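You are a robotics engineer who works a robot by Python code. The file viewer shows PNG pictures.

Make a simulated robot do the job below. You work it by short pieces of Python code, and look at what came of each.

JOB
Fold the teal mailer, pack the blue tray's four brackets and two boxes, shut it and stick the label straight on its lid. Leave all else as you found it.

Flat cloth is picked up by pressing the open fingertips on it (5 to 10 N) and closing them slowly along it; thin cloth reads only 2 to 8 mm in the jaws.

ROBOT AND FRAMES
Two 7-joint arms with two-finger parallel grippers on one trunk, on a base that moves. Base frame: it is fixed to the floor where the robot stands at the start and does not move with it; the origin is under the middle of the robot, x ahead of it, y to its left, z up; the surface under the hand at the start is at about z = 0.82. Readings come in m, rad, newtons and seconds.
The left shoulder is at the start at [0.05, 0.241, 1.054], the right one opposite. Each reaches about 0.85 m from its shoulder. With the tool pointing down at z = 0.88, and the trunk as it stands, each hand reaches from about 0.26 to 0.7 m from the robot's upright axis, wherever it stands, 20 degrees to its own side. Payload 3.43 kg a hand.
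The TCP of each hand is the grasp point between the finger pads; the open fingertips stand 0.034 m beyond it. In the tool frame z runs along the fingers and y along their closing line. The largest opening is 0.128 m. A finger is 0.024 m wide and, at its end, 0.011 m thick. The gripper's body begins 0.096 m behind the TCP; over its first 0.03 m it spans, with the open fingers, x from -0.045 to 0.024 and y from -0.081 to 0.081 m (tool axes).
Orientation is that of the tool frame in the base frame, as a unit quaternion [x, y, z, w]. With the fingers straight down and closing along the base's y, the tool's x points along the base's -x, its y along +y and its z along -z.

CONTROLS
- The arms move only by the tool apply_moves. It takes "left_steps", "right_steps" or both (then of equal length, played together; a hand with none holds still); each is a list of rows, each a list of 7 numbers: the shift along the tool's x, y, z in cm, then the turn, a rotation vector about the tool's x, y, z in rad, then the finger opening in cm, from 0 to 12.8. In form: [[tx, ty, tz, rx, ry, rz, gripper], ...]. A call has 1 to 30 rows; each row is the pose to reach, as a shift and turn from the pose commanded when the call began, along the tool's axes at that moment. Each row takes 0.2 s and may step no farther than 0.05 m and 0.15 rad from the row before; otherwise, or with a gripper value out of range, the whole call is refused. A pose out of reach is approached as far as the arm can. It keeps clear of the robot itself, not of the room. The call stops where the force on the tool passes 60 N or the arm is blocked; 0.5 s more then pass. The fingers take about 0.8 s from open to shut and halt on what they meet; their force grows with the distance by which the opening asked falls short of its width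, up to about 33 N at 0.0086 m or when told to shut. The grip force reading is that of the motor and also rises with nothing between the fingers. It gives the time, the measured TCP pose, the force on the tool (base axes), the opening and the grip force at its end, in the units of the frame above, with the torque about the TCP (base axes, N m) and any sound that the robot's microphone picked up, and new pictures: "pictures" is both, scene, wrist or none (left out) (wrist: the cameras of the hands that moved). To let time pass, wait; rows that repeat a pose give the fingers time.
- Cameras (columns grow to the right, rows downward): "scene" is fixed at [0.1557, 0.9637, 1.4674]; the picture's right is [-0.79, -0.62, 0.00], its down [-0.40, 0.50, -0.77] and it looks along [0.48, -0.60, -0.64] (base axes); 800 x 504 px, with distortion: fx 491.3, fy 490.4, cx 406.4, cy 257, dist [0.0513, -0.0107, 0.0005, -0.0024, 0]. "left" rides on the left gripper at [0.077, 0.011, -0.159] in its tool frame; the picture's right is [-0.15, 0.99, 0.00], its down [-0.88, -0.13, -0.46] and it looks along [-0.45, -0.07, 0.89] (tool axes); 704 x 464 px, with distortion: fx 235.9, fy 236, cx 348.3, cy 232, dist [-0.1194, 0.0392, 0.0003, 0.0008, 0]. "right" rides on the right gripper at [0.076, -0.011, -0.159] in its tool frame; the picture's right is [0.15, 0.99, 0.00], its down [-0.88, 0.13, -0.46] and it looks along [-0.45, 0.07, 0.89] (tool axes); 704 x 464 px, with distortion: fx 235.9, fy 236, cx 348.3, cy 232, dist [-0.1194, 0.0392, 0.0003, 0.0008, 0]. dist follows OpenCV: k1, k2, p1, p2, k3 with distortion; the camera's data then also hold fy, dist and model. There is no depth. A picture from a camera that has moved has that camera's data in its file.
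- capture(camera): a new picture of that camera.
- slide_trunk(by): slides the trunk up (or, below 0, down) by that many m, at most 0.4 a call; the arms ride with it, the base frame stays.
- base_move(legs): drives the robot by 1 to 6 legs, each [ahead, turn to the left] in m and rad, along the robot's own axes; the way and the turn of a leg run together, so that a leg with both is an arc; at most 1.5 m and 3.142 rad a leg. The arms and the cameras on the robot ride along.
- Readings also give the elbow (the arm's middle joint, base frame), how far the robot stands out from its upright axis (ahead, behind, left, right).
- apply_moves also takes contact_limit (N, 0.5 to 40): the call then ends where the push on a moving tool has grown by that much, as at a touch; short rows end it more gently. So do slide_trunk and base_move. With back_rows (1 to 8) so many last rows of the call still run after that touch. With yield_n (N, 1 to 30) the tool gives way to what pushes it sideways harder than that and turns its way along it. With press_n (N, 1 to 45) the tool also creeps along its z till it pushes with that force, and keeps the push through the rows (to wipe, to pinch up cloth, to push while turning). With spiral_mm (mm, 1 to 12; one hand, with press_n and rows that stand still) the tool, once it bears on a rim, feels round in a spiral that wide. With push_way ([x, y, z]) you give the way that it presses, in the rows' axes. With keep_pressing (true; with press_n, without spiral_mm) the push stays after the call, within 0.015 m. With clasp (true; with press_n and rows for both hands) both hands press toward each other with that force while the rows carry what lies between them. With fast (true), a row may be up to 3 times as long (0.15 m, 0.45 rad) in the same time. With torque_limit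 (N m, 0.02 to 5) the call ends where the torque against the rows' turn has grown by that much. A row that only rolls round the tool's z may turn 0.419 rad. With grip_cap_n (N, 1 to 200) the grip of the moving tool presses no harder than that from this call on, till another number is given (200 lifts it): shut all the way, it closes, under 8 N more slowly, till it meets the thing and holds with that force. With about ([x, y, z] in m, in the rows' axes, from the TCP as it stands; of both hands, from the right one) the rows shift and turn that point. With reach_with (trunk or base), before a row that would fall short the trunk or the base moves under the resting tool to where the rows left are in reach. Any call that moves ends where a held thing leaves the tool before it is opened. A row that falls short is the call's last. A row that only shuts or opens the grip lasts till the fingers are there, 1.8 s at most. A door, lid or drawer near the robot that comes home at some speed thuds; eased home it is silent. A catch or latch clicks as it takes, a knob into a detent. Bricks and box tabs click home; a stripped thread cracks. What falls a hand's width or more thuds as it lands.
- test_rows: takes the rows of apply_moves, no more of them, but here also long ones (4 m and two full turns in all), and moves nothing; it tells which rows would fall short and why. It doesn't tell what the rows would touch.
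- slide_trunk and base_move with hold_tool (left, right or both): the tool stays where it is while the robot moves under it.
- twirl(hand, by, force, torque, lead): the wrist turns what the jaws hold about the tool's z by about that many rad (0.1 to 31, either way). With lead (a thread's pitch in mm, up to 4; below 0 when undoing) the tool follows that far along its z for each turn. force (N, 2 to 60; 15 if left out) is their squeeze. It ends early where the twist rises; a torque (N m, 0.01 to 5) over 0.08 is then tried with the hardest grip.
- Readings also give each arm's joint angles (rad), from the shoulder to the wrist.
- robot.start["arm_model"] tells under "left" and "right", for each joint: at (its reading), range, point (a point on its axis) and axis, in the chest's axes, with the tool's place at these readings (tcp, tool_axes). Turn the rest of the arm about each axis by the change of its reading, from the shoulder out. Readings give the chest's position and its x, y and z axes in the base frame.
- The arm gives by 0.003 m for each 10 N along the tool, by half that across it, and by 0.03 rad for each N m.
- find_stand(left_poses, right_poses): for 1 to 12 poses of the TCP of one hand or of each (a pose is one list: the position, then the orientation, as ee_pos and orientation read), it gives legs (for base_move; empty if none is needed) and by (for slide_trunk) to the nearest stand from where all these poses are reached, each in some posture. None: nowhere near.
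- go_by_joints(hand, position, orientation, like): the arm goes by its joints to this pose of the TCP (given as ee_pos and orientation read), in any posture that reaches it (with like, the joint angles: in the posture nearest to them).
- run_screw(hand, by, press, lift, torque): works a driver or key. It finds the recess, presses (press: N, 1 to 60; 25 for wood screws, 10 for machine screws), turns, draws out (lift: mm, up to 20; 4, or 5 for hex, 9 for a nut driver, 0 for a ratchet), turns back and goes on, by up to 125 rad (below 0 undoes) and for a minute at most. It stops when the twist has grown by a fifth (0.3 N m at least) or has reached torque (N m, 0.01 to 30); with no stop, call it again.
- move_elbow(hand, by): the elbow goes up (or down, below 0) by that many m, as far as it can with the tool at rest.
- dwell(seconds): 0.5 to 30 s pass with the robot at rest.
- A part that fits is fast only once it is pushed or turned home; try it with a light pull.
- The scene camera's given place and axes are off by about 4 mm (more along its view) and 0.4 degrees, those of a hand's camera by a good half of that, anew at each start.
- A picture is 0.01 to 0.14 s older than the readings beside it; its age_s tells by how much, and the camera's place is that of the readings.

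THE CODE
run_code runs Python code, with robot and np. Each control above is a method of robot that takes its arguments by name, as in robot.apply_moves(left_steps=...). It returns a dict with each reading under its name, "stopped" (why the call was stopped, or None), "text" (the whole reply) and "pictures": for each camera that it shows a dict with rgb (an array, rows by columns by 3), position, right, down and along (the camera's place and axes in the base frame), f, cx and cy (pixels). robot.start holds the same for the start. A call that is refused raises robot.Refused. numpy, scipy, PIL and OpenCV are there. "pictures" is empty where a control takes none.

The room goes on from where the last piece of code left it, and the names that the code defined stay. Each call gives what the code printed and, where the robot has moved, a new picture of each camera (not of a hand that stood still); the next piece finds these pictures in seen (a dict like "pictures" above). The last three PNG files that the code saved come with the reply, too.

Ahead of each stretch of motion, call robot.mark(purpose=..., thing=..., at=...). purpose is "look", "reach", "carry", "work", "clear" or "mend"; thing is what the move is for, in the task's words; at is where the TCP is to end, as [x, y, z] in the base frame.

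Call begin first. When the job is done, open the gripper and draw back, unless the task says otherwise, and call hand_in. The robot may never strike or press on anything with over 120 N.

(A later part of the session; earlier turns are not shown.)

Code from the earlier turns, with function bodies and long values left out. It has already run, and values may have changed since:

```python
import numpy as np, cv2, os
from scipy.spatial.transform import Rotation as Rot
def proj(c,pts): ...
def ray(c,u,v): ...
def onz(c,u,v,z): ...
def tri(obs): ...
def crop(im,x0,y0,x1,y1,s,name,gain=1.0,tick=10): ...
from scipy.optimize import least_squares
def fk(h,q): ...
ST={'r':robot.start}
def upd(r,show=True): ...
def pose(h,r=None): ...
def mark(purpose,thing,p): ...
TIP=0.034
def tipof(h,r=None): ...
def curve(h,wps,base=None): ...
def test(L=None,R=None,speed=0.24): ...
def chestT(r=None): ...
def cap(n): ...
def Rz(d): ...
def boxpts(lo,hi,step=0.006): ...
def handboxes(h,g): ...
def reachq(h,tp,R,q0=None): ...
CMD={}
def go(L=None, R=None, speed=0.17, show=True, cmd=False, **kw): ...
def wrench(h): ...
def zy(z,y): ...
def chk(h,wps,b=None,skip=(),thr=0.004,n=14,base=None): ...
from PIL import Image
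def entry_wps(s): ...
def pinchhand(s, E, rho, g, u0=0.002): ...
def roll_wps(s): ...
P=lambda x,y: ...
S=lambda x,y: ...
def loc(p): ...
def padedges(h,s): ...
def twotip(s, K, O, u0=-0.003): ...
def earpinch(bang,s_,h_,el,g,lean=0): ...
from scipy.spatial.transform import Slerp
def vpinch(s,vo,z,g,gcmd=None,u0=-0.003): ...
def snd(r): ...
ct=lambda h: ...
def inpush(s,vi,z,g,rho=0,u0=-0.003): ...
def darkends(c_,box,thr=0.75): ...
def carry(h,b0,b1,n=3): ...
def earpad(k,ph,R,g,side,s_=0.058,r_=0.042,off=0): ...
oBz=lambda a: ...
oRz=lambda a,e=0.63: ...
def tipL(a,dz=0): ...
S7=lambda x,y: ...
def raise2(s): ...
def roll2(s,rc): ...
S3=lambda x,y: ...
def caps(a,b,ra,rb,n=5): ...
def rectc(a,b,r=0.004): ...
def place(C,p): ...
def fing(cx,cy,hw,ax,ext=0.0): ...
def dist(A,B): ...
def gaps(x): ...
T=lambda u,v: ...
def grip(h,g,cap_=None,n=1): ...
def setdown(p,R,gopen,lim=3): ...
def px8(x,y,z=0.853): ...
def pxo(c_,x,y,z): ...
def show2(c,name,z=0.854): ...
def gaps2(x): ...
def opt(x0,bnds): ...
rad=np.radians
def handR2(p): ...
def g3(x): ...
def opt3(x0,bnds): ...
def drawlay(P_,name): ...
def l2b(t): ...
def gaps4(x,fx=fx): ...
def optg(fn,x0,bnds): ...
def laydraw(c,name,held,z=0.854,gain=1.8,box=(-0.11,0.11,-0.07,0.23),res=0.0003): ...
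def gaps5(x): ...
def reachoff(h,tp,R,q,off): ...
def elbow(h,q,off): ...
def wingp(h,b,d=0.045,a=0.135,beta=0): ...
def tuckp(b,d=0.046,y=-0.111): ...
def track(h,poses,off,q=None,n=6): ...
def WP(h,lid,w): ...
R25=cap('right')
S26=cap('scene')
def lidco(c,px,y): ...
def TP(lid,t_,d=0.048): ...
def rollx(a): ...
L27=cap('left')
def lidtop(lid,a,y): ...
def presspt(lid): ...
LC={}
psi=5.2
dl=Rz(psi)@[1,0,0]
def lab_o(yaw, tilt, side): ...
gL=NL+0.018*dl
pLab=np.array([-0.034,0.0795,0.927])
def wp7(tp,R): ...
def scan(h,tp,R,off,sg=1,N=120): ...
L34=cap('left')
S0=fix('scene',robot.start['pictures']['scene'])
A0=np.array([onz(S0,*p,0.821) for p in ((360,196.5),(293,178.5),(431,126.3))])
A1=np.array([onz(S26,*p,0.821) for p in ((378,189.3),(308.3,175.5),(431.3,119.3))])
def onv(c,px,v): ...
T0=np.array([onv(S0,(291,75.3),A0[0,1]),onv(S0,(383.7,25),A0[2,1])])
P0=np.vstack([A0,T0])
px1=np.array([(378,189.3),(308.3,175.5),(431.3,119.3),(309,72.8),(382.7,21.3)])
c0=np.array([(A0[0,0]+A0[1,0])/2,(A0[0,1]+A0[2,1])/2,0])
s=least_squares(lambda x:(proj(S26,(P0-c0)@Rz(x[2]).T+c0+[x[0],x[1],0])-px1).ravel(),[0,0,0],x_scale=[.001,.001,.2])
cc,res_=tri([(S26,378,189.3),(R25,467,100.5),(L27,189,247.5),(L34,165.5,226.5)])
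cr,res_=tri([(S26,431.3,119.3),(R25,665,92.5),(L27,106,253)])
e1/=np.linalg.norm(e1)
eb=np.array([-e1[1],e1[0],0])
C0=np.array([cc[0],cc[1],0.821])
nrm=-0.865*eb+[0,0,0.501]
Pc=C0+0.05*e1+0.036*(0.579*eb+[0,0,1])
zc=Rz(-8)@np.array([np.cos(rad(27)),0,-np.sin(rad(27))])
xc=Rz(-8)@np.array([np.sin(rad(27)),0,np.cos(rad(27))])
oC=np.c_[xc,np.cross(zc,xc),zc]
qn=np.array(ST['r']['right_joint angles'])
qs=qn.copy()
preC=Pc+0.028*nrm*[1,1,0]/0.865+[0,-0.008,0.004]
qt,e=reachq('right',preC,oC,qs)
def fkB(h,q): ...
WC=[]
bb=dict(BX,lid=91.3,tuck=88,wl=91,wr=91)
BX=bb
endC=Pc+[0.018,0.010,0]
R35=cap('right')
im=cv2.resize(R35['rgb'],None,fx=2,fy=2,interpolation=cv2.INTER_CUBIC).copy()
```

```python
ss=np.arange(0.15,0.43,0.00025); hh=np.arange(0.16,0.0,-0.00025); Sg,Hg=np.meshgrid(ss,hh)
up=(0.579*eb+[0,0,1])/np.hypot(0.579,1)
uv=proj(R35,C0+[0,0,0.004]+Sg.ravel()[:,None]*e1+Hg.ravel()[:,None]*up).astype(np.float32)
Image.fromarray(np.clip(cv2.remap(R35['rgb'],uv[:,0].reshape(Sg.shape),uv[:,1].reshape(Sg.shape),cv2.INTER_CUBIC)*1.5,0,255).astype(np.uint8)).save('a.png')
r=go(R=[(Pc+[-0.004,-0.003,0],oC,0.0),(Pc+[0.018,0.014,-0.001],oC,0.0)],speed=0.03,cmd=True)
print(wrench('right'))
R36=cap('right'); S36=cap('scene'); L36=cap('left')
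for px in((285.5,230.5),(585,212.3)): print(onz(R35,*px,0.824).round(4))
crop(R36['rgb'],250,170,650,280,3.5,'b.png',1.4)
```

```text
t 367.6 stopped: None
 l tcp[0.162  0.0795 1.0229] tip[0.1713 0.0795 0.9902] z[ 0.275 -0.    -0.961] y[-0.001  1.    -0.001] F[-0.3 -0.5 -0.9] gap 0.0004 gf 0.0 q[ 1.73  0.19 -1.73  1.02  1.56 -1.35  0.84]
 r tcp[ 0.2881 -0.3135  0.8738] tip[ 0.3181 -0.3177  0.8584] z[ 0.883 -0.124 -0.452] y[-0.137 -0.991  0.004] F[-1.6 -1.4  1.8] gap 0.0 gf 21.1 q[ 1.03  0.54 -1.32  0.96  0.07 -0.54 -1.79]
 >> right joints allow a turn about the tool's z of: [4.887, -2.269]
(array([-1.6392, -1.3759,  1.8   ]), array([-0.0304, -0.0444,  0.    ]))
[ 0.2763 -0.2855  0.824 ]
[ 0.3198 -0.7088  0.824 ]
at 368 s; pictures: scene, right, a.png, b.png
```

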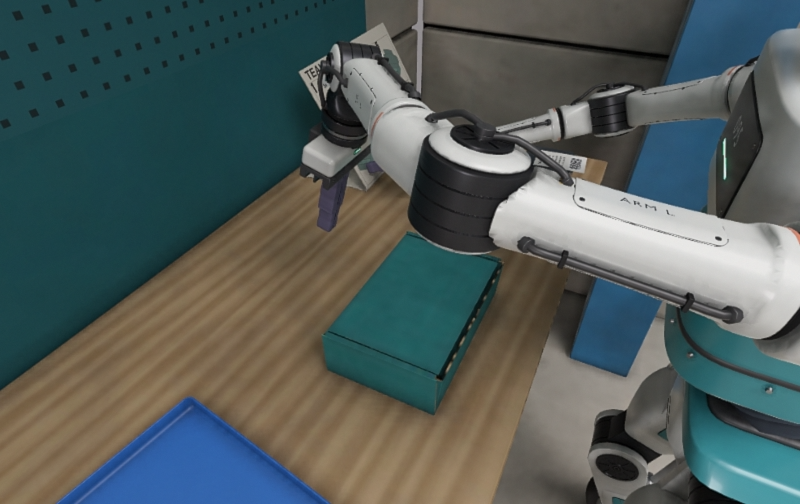

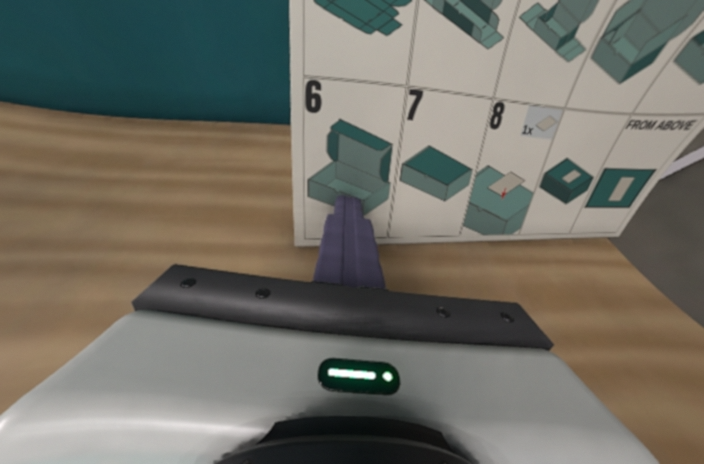

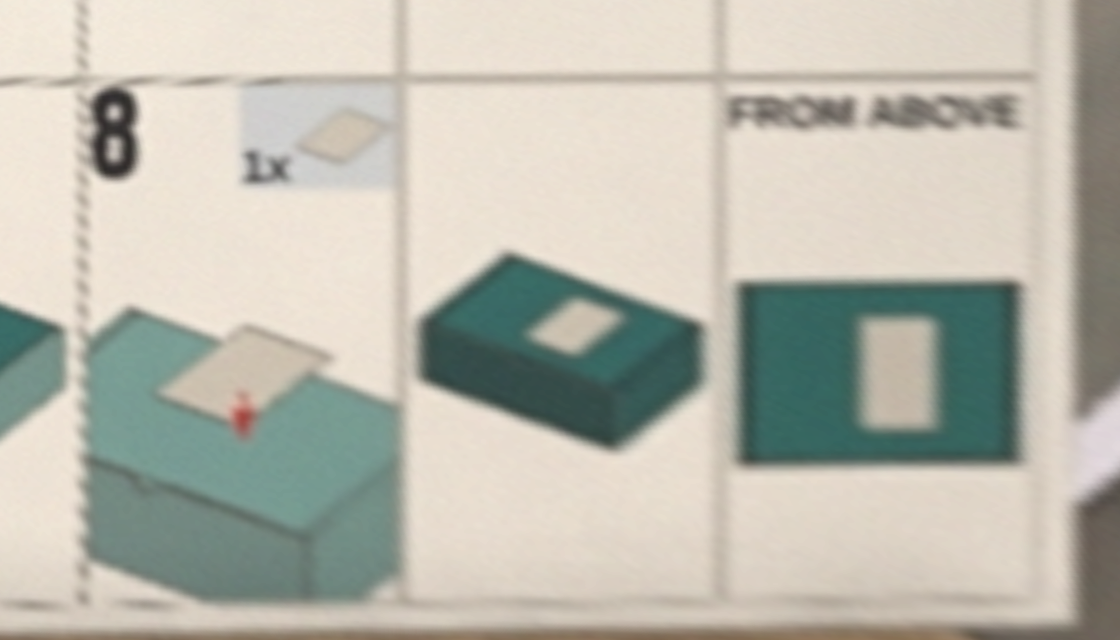

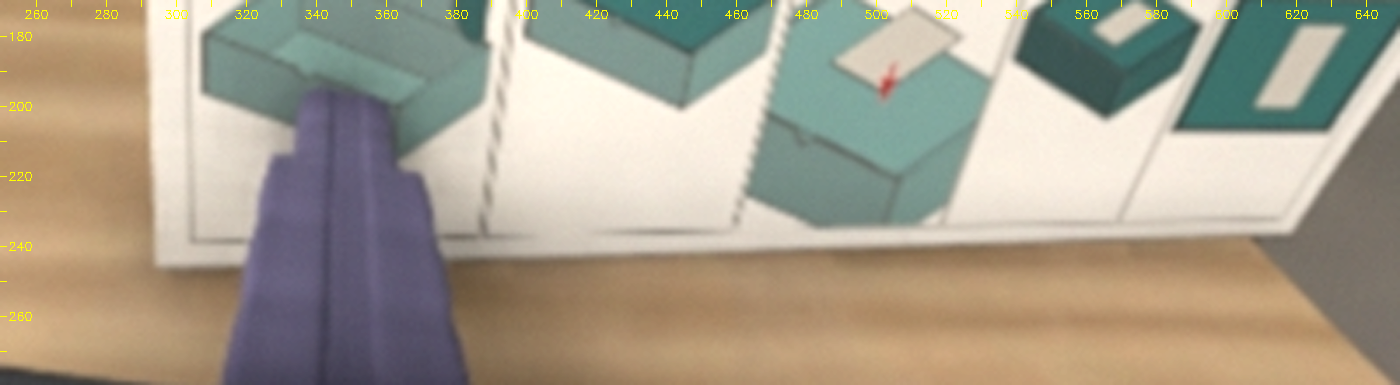

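```python
n0=np.array([onz(R35,*px,0.824) for px in((285.5,230.5),(585,212.3))]); n1=np.array([onz(R36,*px,0.824) for px in((294,245.8),(618.8,236.2))])
print(n1.round(4),(n1-n0).round(4))
old=np.array([[-0.0235,-0.047],[0.0185,-0.0448]]); print('now off by',(old+(n1-n0)[:,:2]).round(3),np.linalg.norm(old+(n1-n0)[:,:2],axis=1).round(3))
off=np.array([-0.12,0,0])
oG=lab_o(psi,0,1)
track('right',[(np.array([0.2,-0.32,0.93])+off,oC),(np.array([0.0,-0.35,0.97])+off,Slerp([0,1],Rot.from_matrix([oC,oG]))(0.6).as_matrix()),(np.array([-0.2,-0.40,0.93]),oG),(gL-0.045*dl,oG),(gL,oG),(gL+[-0.01,0,0.04],oG),(np.array([-0.09,-0.2,0.96]),lab_o(2,6,1)),(pLab+[0,-0.019,0],lab_o(0,11,1)),(pLab+[-0.04,-0.019,0.01],lab_o(0,11,1))],off)
for nm,tp,R in (('pick',gL,oG),('mid',np.array([-0.09,-0.2,0.96]),lab_o(2,6,1)),('place',pLab+[0,-0.019,0],lab_o(0,11,1))):
    print(nm); scan('right',tp,R,off,-1,50)
```

```text
[[ 0.3016 -0.2717  0.824 ]
 [ 0.3205 -0.6975  0.824 ]] [[0.0252 0.0139 0.    ]
 [0.0007 0.0113 0.    ]]
now off by [[ 0.002 -0.033]
 [ 0.019 -0.034]] [0.033 0.039]
   right [ 0.08 -0.32  0.93] e 0.0 [ 0.97  0.95 -1.28  1.74  0.11 -0.92 -1.75] [[-0.38, -0.48, 1.1], [-0.16, -0.29, 1.05]]
   right [-0.12 -0.35  0.97] e 0.0 [ 0.69  1.46 -1.59  2.35 -0.83 -1.17 -2.01] [[-0.51, -0.54, 1.17], [-0.39, -0.33, 1.01]]
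   right [-0.2  -0.4   0.93] e 0.0 [ 0.49  1.58 -1.79  2.08 -1.52 -1.28 -2.06] [[-0.54, -0.55, 1.19], [-0.47, -0.42, 0.93]]
   right [-0.188 -0.499  0.892] e 0.0 [ 0.49  1.54 -1.79  1.69 -1.61 -1.29 -1.7 ] [[-0.54, -0.55, 1.18], [-0.46, -0.52, 0.89]]
   right [-0.143 -0.495  0.892] e 0.0 [ 0.55  1.49 -1.73  1.65 -1.59 -1.17 -1.7 ] [[-0.53, -0.55, 1.17], [-0.41, -0.52, 0.89]]
   right [-0.153 -0.495  0.932] e 0.0 [ 0.57  1.62 -1.71  1.79 -1.6  -1.13 -1.71] [[-0.55, -0.55, 1.2], [-0.42, -0.52, 0.93]]
   right [-0.09 -0.2   0.96] e 0.0 [ 0.71  1.01 -1.58  2.27 -0.79 -1.32 -2.93] [[-0.43, -0.49, 1.07], [-0.36, -0.21, 0.99]]
   right [-0.034  0.06   0.927] e 0.0 [ 1.    0.05 -1.76  1.6  -0.38 -1.63 -2.96] [[-0.29, -0.23, 1.04], [-0.3, 0.06, 0.98]]
   right [-0.074  0.06   0.937] e 0.0 [ 1.01  0.04 -1.81  1.73 -0.37 -1.77 -2.96] [[-0.29, -0.23, 1.04], [-0.34, 0.06, 0.99]]
pick
   elbow [-0.67 -0.46  1.03] q [-0.7   0.77  0.29  1.65 -2.82 -0.5  -1.07] margin 0.04
   elbow [-0.55 -0.55  1.16] q [-0.37  1.45 -0.72  1.65 -1.68 -1.07 -1.7 ] margin 0.78
   elbow [-0.54 -0.55  1.16] q [ 0.12  1.49 -1.27  1.65 -1.62 -1.13 -1.7 ] margin 0.87
   elbow [-0.53 -0.55  1.17] q [ 0.57  1.49 -1.75  1.65 -1.59 -1.17 -1.7 ] margin 0.81
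   elbow [-0.5  -0.54  1.18] q [ 1.26  1.44 -2.52  1.65 -1.51 -1.26 -1.7 ] margin 0.05
   elbow [-0.5  -0.54  1.18] q [ 1.27  1.44 -2.53  1.65 -1.51 -1.26 -1.7 ] margin 0.04
mid
   elbow [-0.63 -0.33  0.92] q [-0.33  0.3  -0.28  2.27 -0.61 -0.55  2.34] margin 0.24
   elbow [-0.55 -0.44  0.98] q [-0.06  0.76 -0.68  2.27 -0.84 -0.91  2.93] margin 0.07
   elbow [-0.54 -0.45  0.98] q [-0.03  0.79 -0.72  2.27 -0.84 -0.94  2.96] margin 0.04
   elbow [-0.44 -0.49  1.06] q [ 0.64  1.   -1.49  2.27 -0.8  -1.29 -2.96] margin 0.04
   elbow [-0.41 -0.49  1.08] q [ 0.83  1.   -1.7   2.27 -0.77 -1.37 -2.88] margin 0.12
   elbow [-0.31 -0.43  1.18] q [ 1.53  0.71 -2.52  2.27 -0.55 -1.7  -2.45] margin 0.04
place
   elbow [-0.47 -0.18  0.92] q [ 0.23 -0.14 -0.93  1.61 -1.07 -1.07  2.7 ] margin 0.27
   elbow [-0.53 -0.12  0.92] q [-0.01 -0.36 -0.67  1.6  -1.28 -0.76  2.54] margin 0.04
   elbow [-0.41 -0.22  0.93] q [ 0.44 -0.02 -1.16  1.6  -0.89 -1.27  2.85] margin 0.15
   elbow [-0.37 -0.23  0.95] q [ 0.59  0.04 -1.32  1.6  -0.77 -1.39  2.96] margin 0.04
   elbow [-0.29 -0.23  1.04] q [ 1.01  0.05 -1.76  1.6  -0.37 -1.63 -2.96] margin 0.04
   elbow [-0.26 -0.12  1.22] q [ 1.66 -0.36 -2.47  1.61  0.45 -1.6  -2.18] margin 0.04
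at 368 s; pictures: none, as the robot has not moved
```

```python
mark('reach','label',gL-TIP*dl)
r=upd(robot.base_move(legs=[[-0.12,0.0]])); CMD['left']=None; CMD['right']=None
print(r['text'].split('trunk travel')[1]); print(chestT()[0])
oG=lab_o(psi,0,-1)
p0,R0=tipof('right'),pose('right')[1]; sl=Slerp([0,1],Rot.from_matrix([R0,oG]))
preL=gL-0.045*dl
WG=[(np.array([0.13,-0.325,0.905]),sl(0.12).as_matrix(),0.0),(np.array([0.0,-0.345,0.955]),sl(0.45).as_matrix(),0.01),(np.array([-0.14,-0.395,0.95]),sl(0.85).as_matrix(),0.02),(np.array([-0.205,-0.465,0.912]),oG,0.026),(preL,oG,0.026)]
DISP=(np.array([-0.095,-0.488,0.856]),np.array([0.073,0.056,0.037]))
def dispclear(h,wps,n=40):
    s,f=curve(h,wps); o=[]
    for a in np.linspace(0,1,n+1):
        tp,R,g=f(a); p=tp-TIP*R[:,2]; best=(9,'')
        for nm,lo,hi in handboxes(h,g):
            Q=(boxpts(lo,hi)@R.T+p); L_=(Q-DISP[0])@Rz(psi); d=np.linalg.norm(np.maximum(np.abs(L_)-DISP[1],0),axis=1).min()
            dt=np.hypot(np.maximum(-0.205-Q[:,0],0),np.maximum(Q[:,2]-0.82,0)).min()
            best=min(best,(d,nm+' disp'),(dt,nm+' table'),(Q[:,1].min()+0.70,nm+' pillar'))
        o.append((round(float(best[0]),3),round(float(a),2),best[1]))
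    print(sorted(o)[:8])
dispclear('right',WG)
test(R=WG+[(gL,oG,0.026),(gL+[-0.005,0,0.045],oG,0),(np.array([-0.09,-0.2,0.96]),lab_o(2,6,-1),0),(pLab+[0,-0.019,0],lab_o(0,11,-1),0),(pLab+[-0.06,-0.019,0.012],lab_o(0,11,-1),0)])
```

```text
t 369.3 stopped: None
 l tcp[0.0426 0.0797 1.0226] tip[0.052  0.0797 0.9899] z[ 0.275 -0.    -0.961] y[-0.001  1.    -0.001] F[-0.1  0.6  0.1] gap 0.0004 gf 0.0 q[ 1.73  0.19 -1.73  1.02  1.56 -1.35  0.84]
 r tcp[ 0.1708 -0.3126  0.8711] tip[ 0.2009 -0.3168  0.8557] z[ 0.883 -0.124 -0.452] y[-0.137 -0.991  0.004] F[ 0.3 -0.2  0.4] gap 0.0 gf 21.0 q[ 1.03  0.54 -1.32  0.96  0.07 -0.54 -1.79]
 left (down, up): [-0.382, 0.02]
robot x, y, heading: [-0.0768, 0.2971, 0.223]
stands out: [0.803, 0.28, 0.349, 0.45]
chest position: [-0.0771, 0.2956, 1.2117]
chest axes: [[0.9754, 0.2205, -0.0004], [-0.2205, 0.9754, 0.0], [0.0004, 0.0001, 1.0]]
[-0.5972  0.0024  1.2117]
[(0.021, 1.0, 'tip+1 disp'), (0.022, 0.85, 'tip+1 disp'), (0.025, 0.0, 'tip-1 table'), (0.025, 0.83, 'tip+1 disp'), (0.025, 0.88, 'tip+1 disp'), (0.029, 0.98, 'tip+1 disp'), (0.031, 0.9, 'tip+1 disp'), (0.032, 0.8, 'fin+1 disp')]
every row is in reach
at 369 s; pictures: scene, right, left
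```

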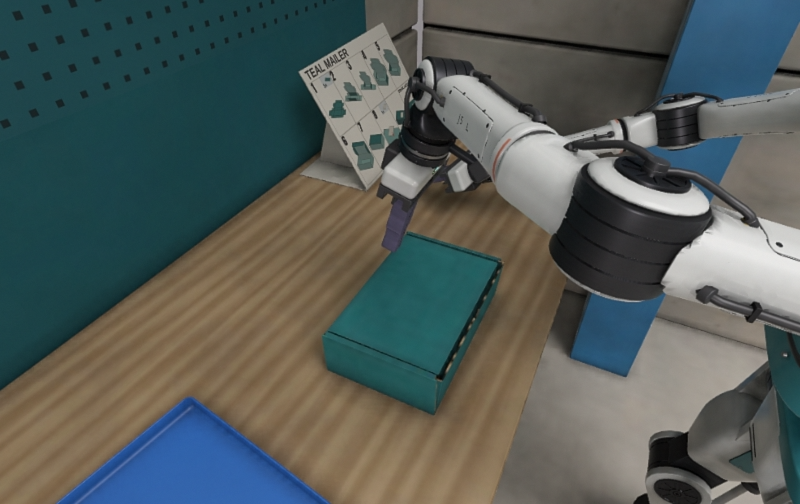

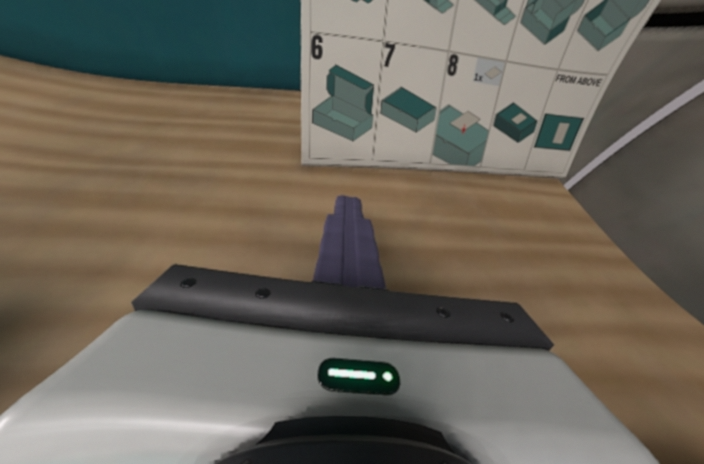

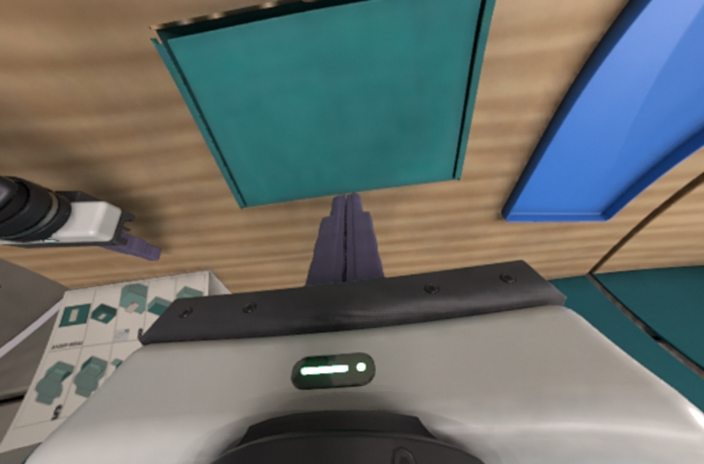

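```python
WG=[(np.array([0.13,-0.325,0.905]),sl(0.12).as_matrix(),0.0),(np.array([0.0,-0.345,0.955]),sl(0.45).as_matrix(),0.01),(np.array([-0.145,-0.392,0.952]),sl(0.85).as_matrix(),0.02),(np.array([-0.208,-0.462,0.916]),oG,0.026),(preL,oG,0.026)]
r=go(R=WG,speed=0.22)
R37=cap('right'); S37=cap('scene')
def marks(c,pts,name,box,s,gain=1.3):
    x0,y0,x1,y1=box; im=np.clip(cv2.resize(c['rgb'][y0:y1,x0:x1],None,fx=s,fy=s,interpolation=cv2.INTER_CUBIC).astype(float)*gain,0,255).astype(np.uint8).copy()
    for p in pts:
        uv=(proj(c,p)[0]-[x0,y0]+0.5)*s; cv2.circle(im,(int(uv[0]),int(uv[1])),3,(255,0,0),-1)
    Image.fromarray(im).save(name)
LP=[LC[k] for k in('nearL','nearR','farL','farR')]
marks(R37,LP,'a.png',(270,90,470,270),6); marks(S37,LP+[tipof('right')],'b.png',(505,120,665,220),7)
```

```text
t 373.3 stopped: None
 l tcp[0.0425 0.079  1.0229] tip[0.0518 0.079  0.9902] z[ 0.275 -0.    -0.961] y[-0.001  1.    -0.001] F[-0.5  0.6  0.1] gap 0.0004 gf 0.0 q[ 1.73  0.19 -1.73  1.02  1.56 -1.35  0.84]
 r tcp[-0.2219 -0.5037  0.8934] tip[-0.1881 -0.5006  0.8934] z[0.996 0.093 0.001] y[ 0.001 -0.003 -1.   ] F[ 0.6 -0.4  0.1] gap 0.0261 gf 0.2 q[-0.26  1.54 -1.02  1.69 -1.64 -1.28  1.44]
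 >> right joints allow a turn about the tool's z of: [1.571, -4.363]
at 373 s; pictures: scene, right, a.png, b.png
```

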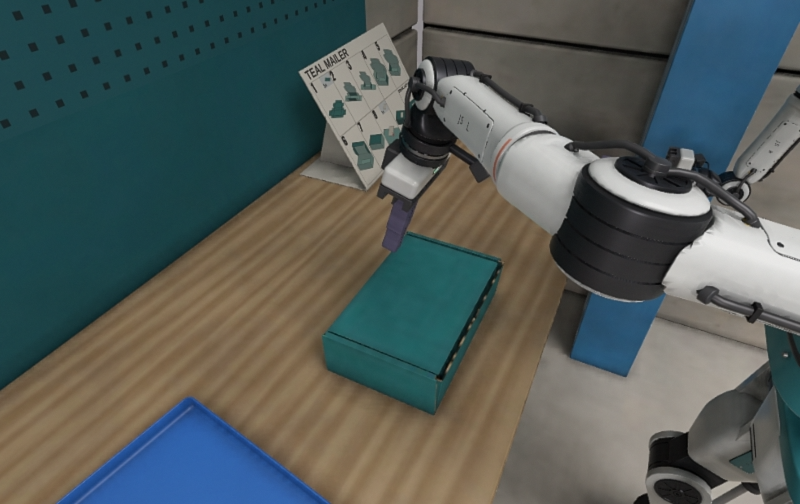

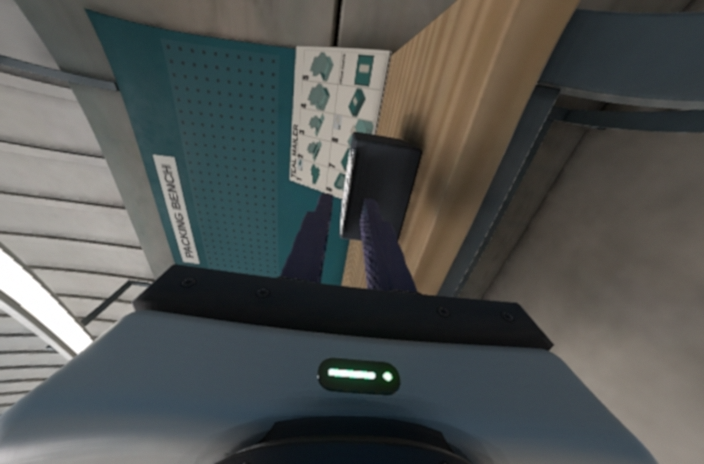

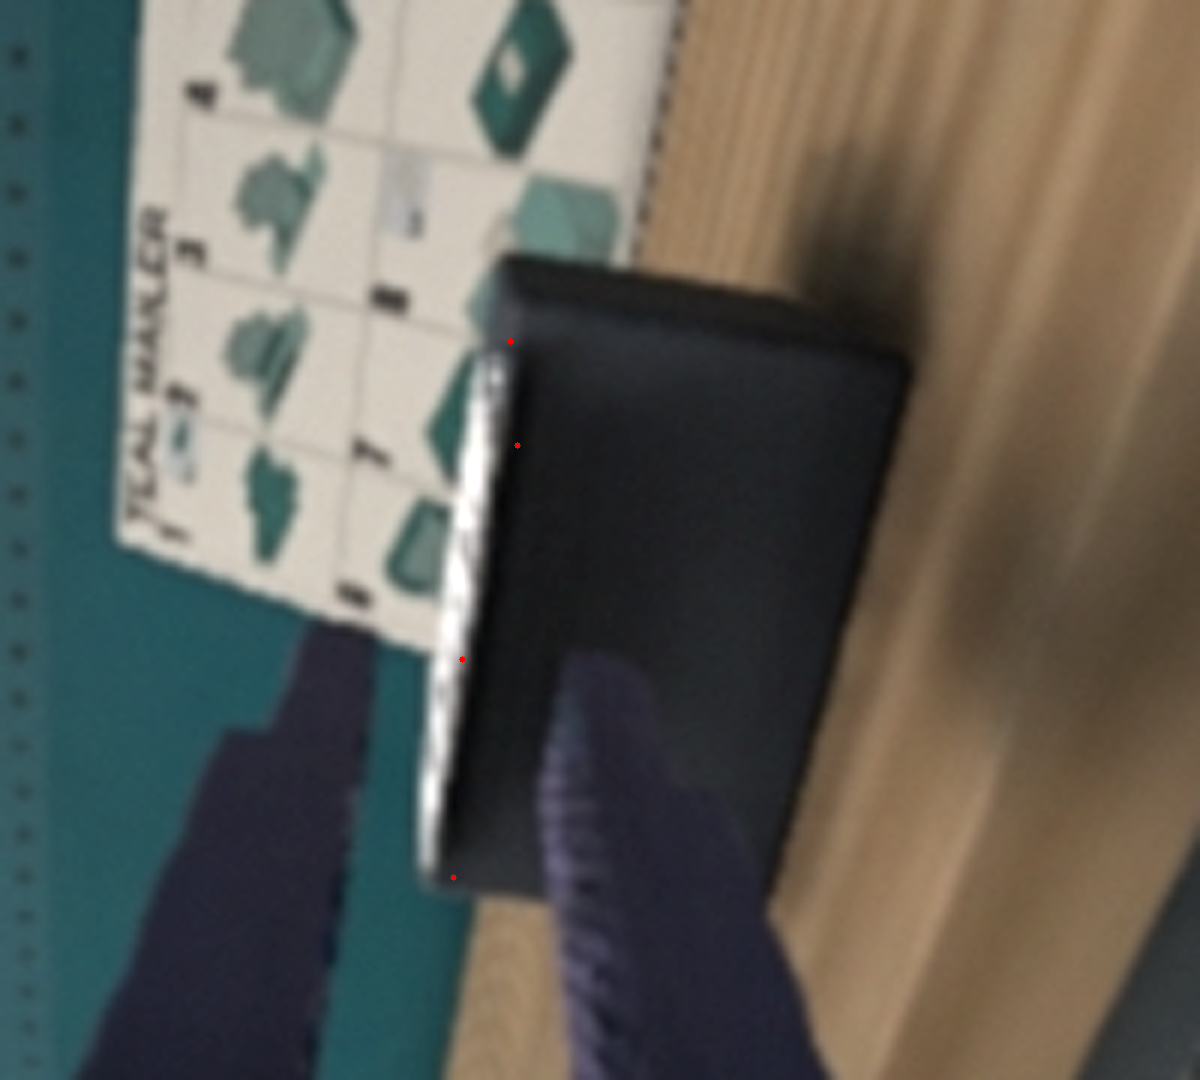

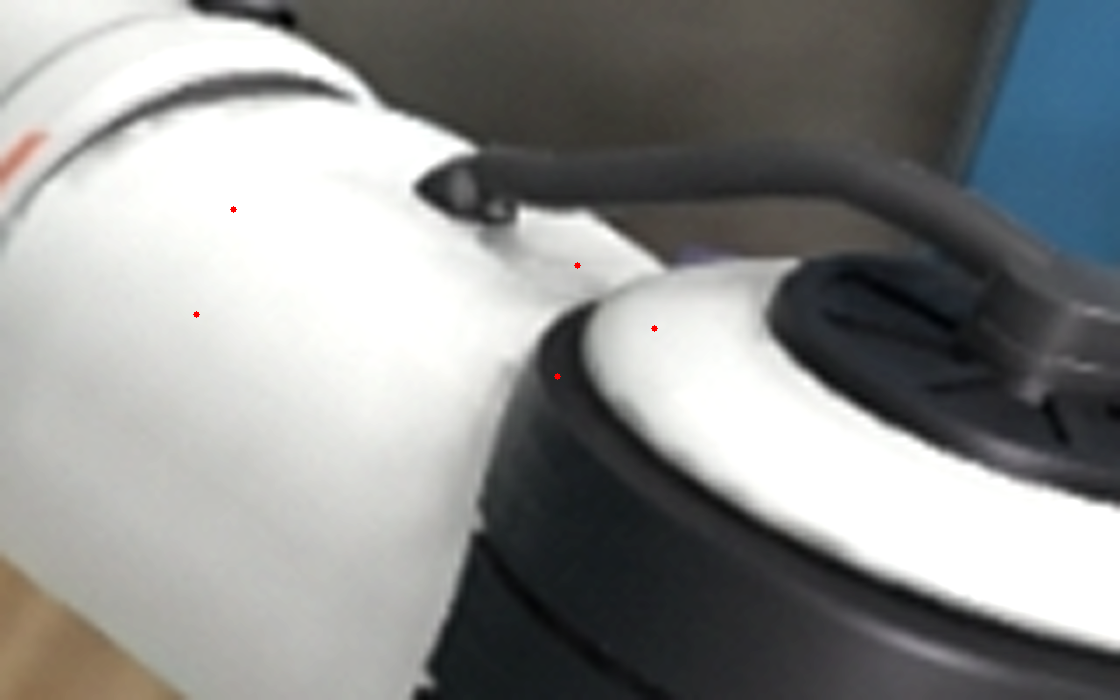

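```python
gL2=gL+[0,0.0008,0.0]
r=go(R=[(gL2,oG,0.02)],speed=0.08,cmd=True)
print(wrench('right'))
R38=cap('right'); marks(R38,LP,'a.png',(270,110,470,290),5)
if np.linalg.norm(wrench('right')[0])<2.5:
    r=grip('right',0.0,15); print(wrench('right'))
R39=cap('right'); marks(R39,LP,'b.png',(270,110,470,290),5)
```

```text
t 374.6 stopped: None
 l tcp[0.0425 0.0789 1.0229] tip[0.0518 0.0789 0.9902] z[ 0.275 -0.    -0.961] y[-0.001  1.    -0.001] F[0.1 1.  0. ] gap 0.0004 gf 0.0 q[ 1.73  0.19 -1.73  1.02  1.56 -1.35  0.84]
 r tcp[-0.1778 -0.4983  0.894 ] tip[-0.1439 -0.4952  0.894 ] z[ 0.996  0.091 -0.001] y[-0.002  0.004 -1.   ] F[-1.2  1.1  0.3] gap 0.025 gf 0.1 q[-0.18  1.48 -0.95  1.65 -1.65 -1.11  1.45]
 >> right joints allow a turn about the tool's z of: [1.571, -4.363]
(array([-1.1921,  1.0858,  0.3   ]), array([-0.0532, -0.0086,  0.01  ]))
t 379.8 stopped: None
 l tcp[0.0423 0.0792 1.023 ] tip[0.0517 0.0792 0.9903] z[ 0.275 -0.    -0.961] y[-0.001  1.    -0.001] F[-0.6 -0.1  0.3] gap 0.0004 gf 0.1 q[ 1.73  0.19 -1.73  1.02  1.56 -1.35  0.84]
 r tcp[-0.1784 -0.4987  0.8949] tip[-0.1445 -0.4955  0.895 ] z[0.996 0.093 0.004] y[ 0.004 -0.    -1.   ] F[0.3 0.9 2.7] gap 0.0006 gf 5.2 q[-0.18  1.48 -0.95  1.65 -1.65 -1.12  1.44]
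 >> right joints allow a turn about the tool's z of: [1.571, -4.363]
(array([0.2937, 0.8566, 2.7   ]), array([ 0.0476, -0.1541, -0.05  ]))
at 380 s; pictures: scene, right, a.png, b.png
```

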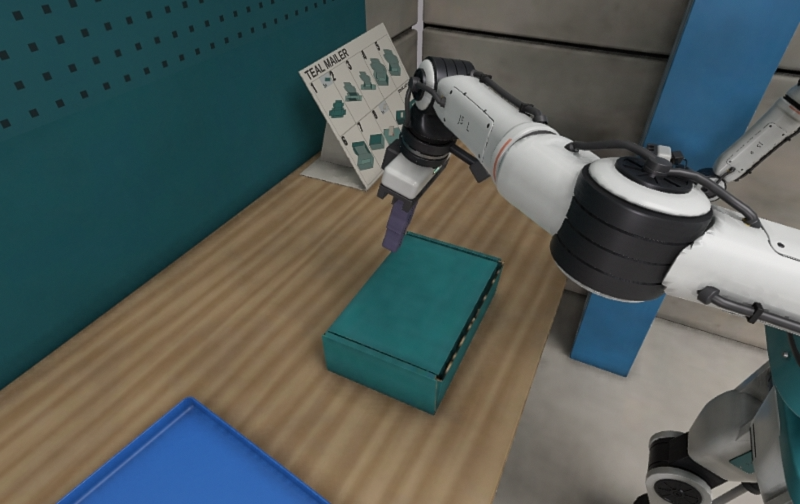

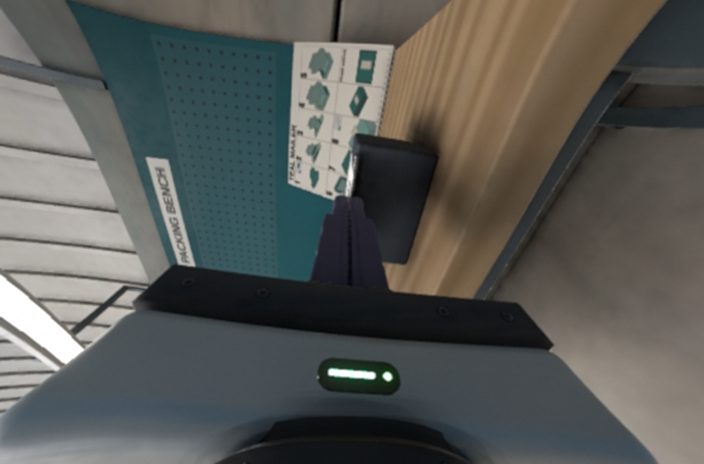

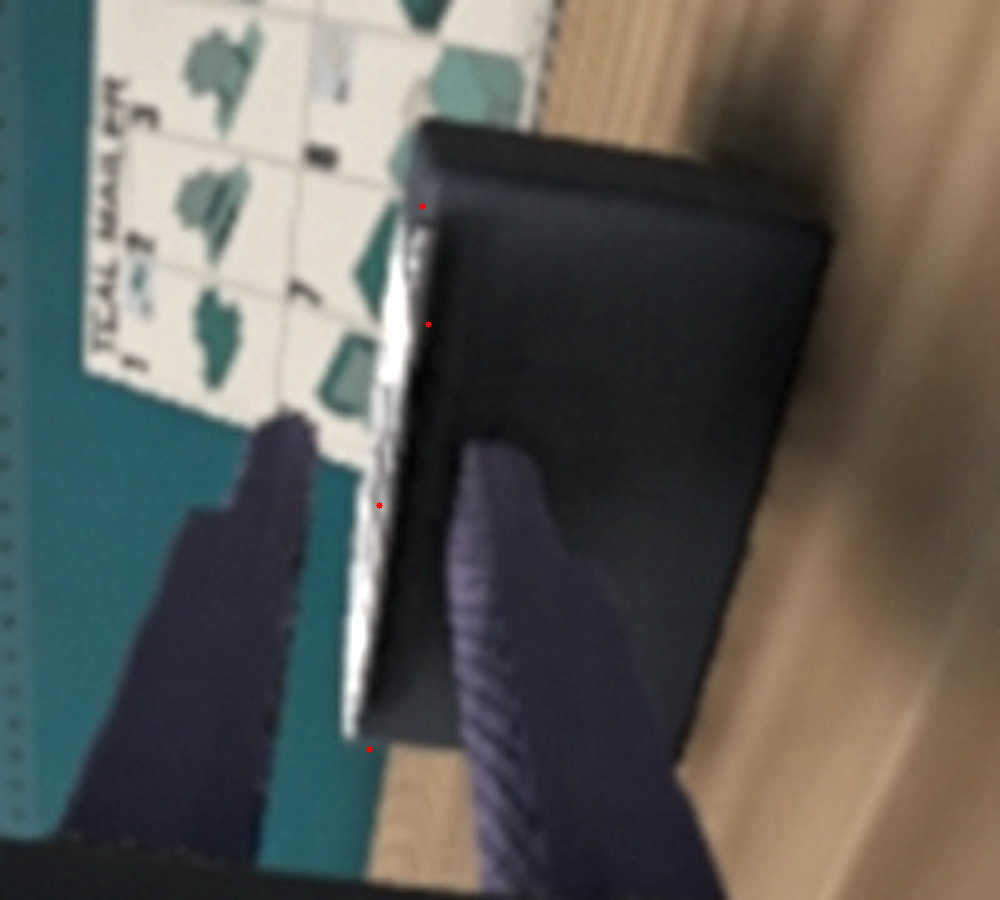

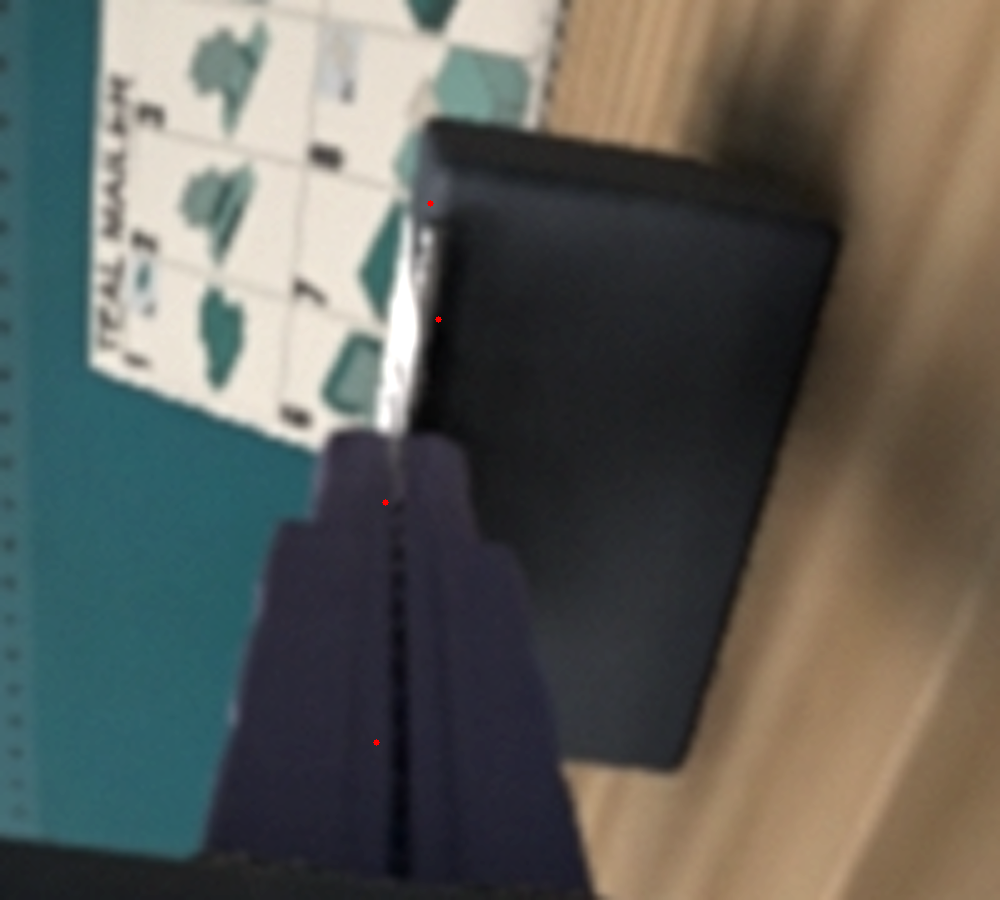

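```python
mark('carry','label',pLab+[-TIP,-0.019,0])
p0,R0=ct('right')
r=go(R=[(p0+[0,0,0.006]-0.002*dl,R0,0.0),(p0+[0,0,0.022]-0.008*dl,R0,0.0)],speed=0.025,cmd=True,contact_limit=8)
print(wrench('right')); snd(r)
R40=cap('right'); marks(R40,LP,'b.png',(270,110,470,290),5)
```

```text
t 381.3 stopped: None
 l tcp[0.0425 0.079  1.0229] tip[0.0518 0.079  0.9902] z[ 0.275 -0.    -0.961] y[-0.001  1.    -0.001] F[-0.2 -0.1 -0.7] gap 0.0004 gf 0.1 q[ 1.73  0.19 -1.73  1.02  1.56 -1.35  0.84]
 r tcp[-0.1857 -0.4982  0.9165] tip[-0.1518 -0.4951  0.9164] z[ 0.996  0.091 -0.003] y[-0.003 -0.001 -1.   ] F[-0.3  0.2 -0.4] gap 0.0006 gf 4.5 q[-0.21  1.57 -0.96  1.73 -1.6  -1.16  1.43]
 >> right joints allow a turn about the tool's z of: [1.571, -4.363]
(array([-0.271,  0.163, -0.4  ]), array([-0.0054,  0.0217, -0.03  ]))
['t: 381.3']
at 381 s; pictures: scene, right, b.png
```

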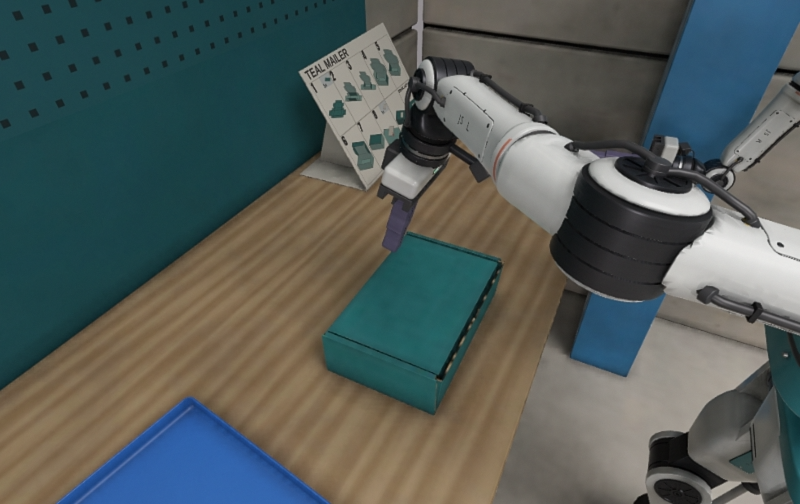

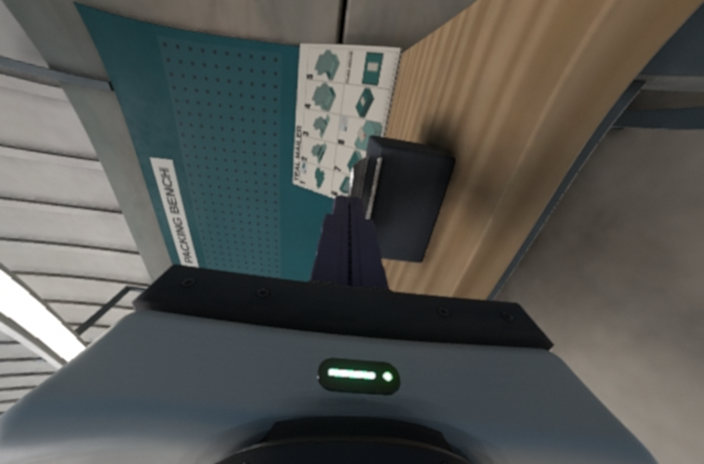

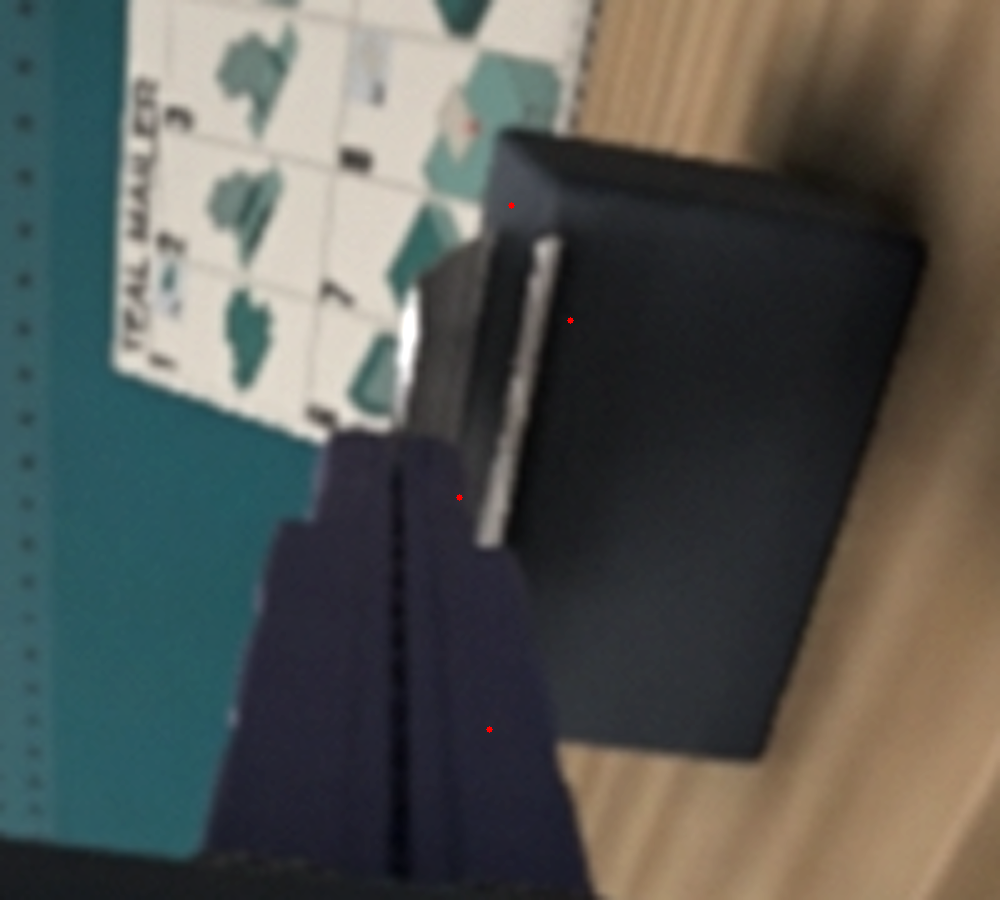

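```python
L40=cap('left'); print(proj(L40,LP))
crop(R40['rgb'],335,140,395,215,14,'a.png',2.2)
Image.fromarray(cv2.resize(L40['rgb'],None,fx=1.6,fy=1.6,interpolation=cv2.INTER_CUBIC)).save('b.png')
print(proj(R40,[LC['farR']+[0,0,0.003]-dl*s for s in (0,0.02,0.04,0.06,0.08)]))
```

```text
[[-10000. -10000.]
 [-10000. -10000.]
 [-10000. -10000.]
 [-10000. -10000.]]
[[369.3327 150.2887]
 [370.824  152.7229]
 [372.5287 155.5102]
 [374.4959 158.7327]
 [376.7908 162.5004]]
at 381 s; pictures: a.png, b.png
```

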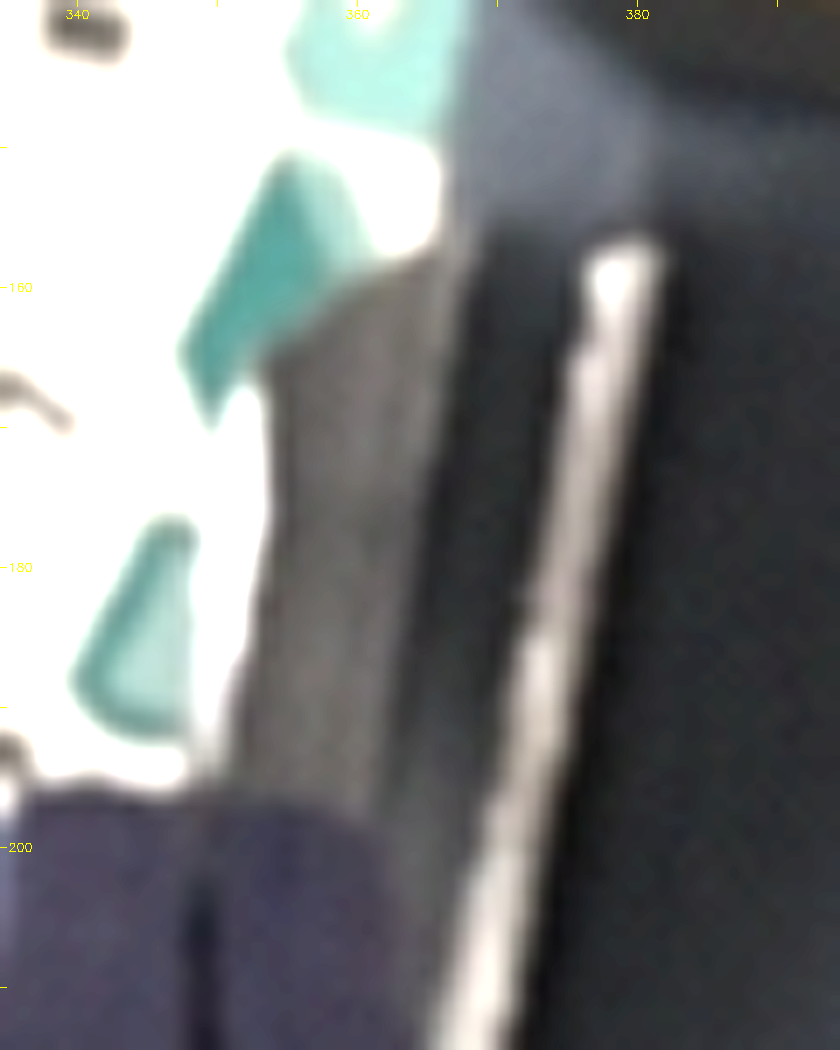

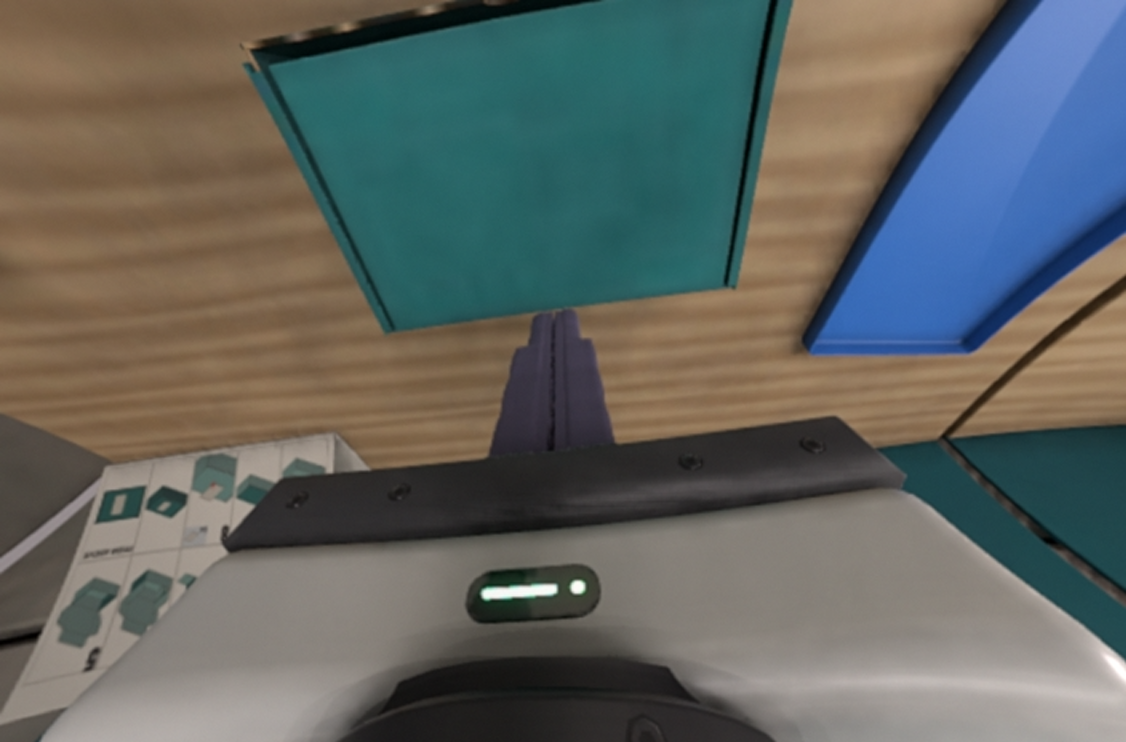

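```python
p0,R0=ct('right')
WM=[(p0+[-0.003,0.003,0.035],R0,0.0),(np.array([-0.13,-0.42,0.985]),lab_o(4,0,-1),0.0),(np.array([-0.06,-0.25,0.995]),lab_o(1,0,-1),0.0),(np.array([-0.04,-0.13,0.995]),lab_o(0,0,-1),0.0)]
test(R=WM)
r=go(R=WM,speed=0.16,cmd=True)
R41=cap('right'); L41=cap('left'); S41=cap('scene')
crop(R41['rgb'],320,130,440,240,9,'a.png',1.5)
crop(L41['rgb'],0,0,300,260,4,'b.png',1.3)
```

```text
every row is in reach
t 384.8 stopped: None
 l tcp[0.0424 0.0789 1.0229] tip[0.0518 0.0788 0.9902] z[ 0.275 -0.    -0.961] y[-0.001  1.    -0.001] F[0.1 0.1 0.2] gap 0.0004 gf 0.1 q[ 1.73  0.19 -1.73  1.02  1.56 -1.35  0.84]
 r tcp[-0.0747 -0.1292  0.998 ] tip[-0.0407 -0.1293  0.998 ] z[ 1.    -0.001 -0.   ] y[-0.    -0.002 -1.   ] F[0.7 0.2 0.3] gap 0.0006 gf 4.7 q[ 0.33  0.58 -1.    2.11 -0.89 -1.13 -0.2 ]
 >> right joints allow a turn about the tool's z of: [2.618, -3.84]
at 385 s; pictures: scene, right, a.png, b.png
```

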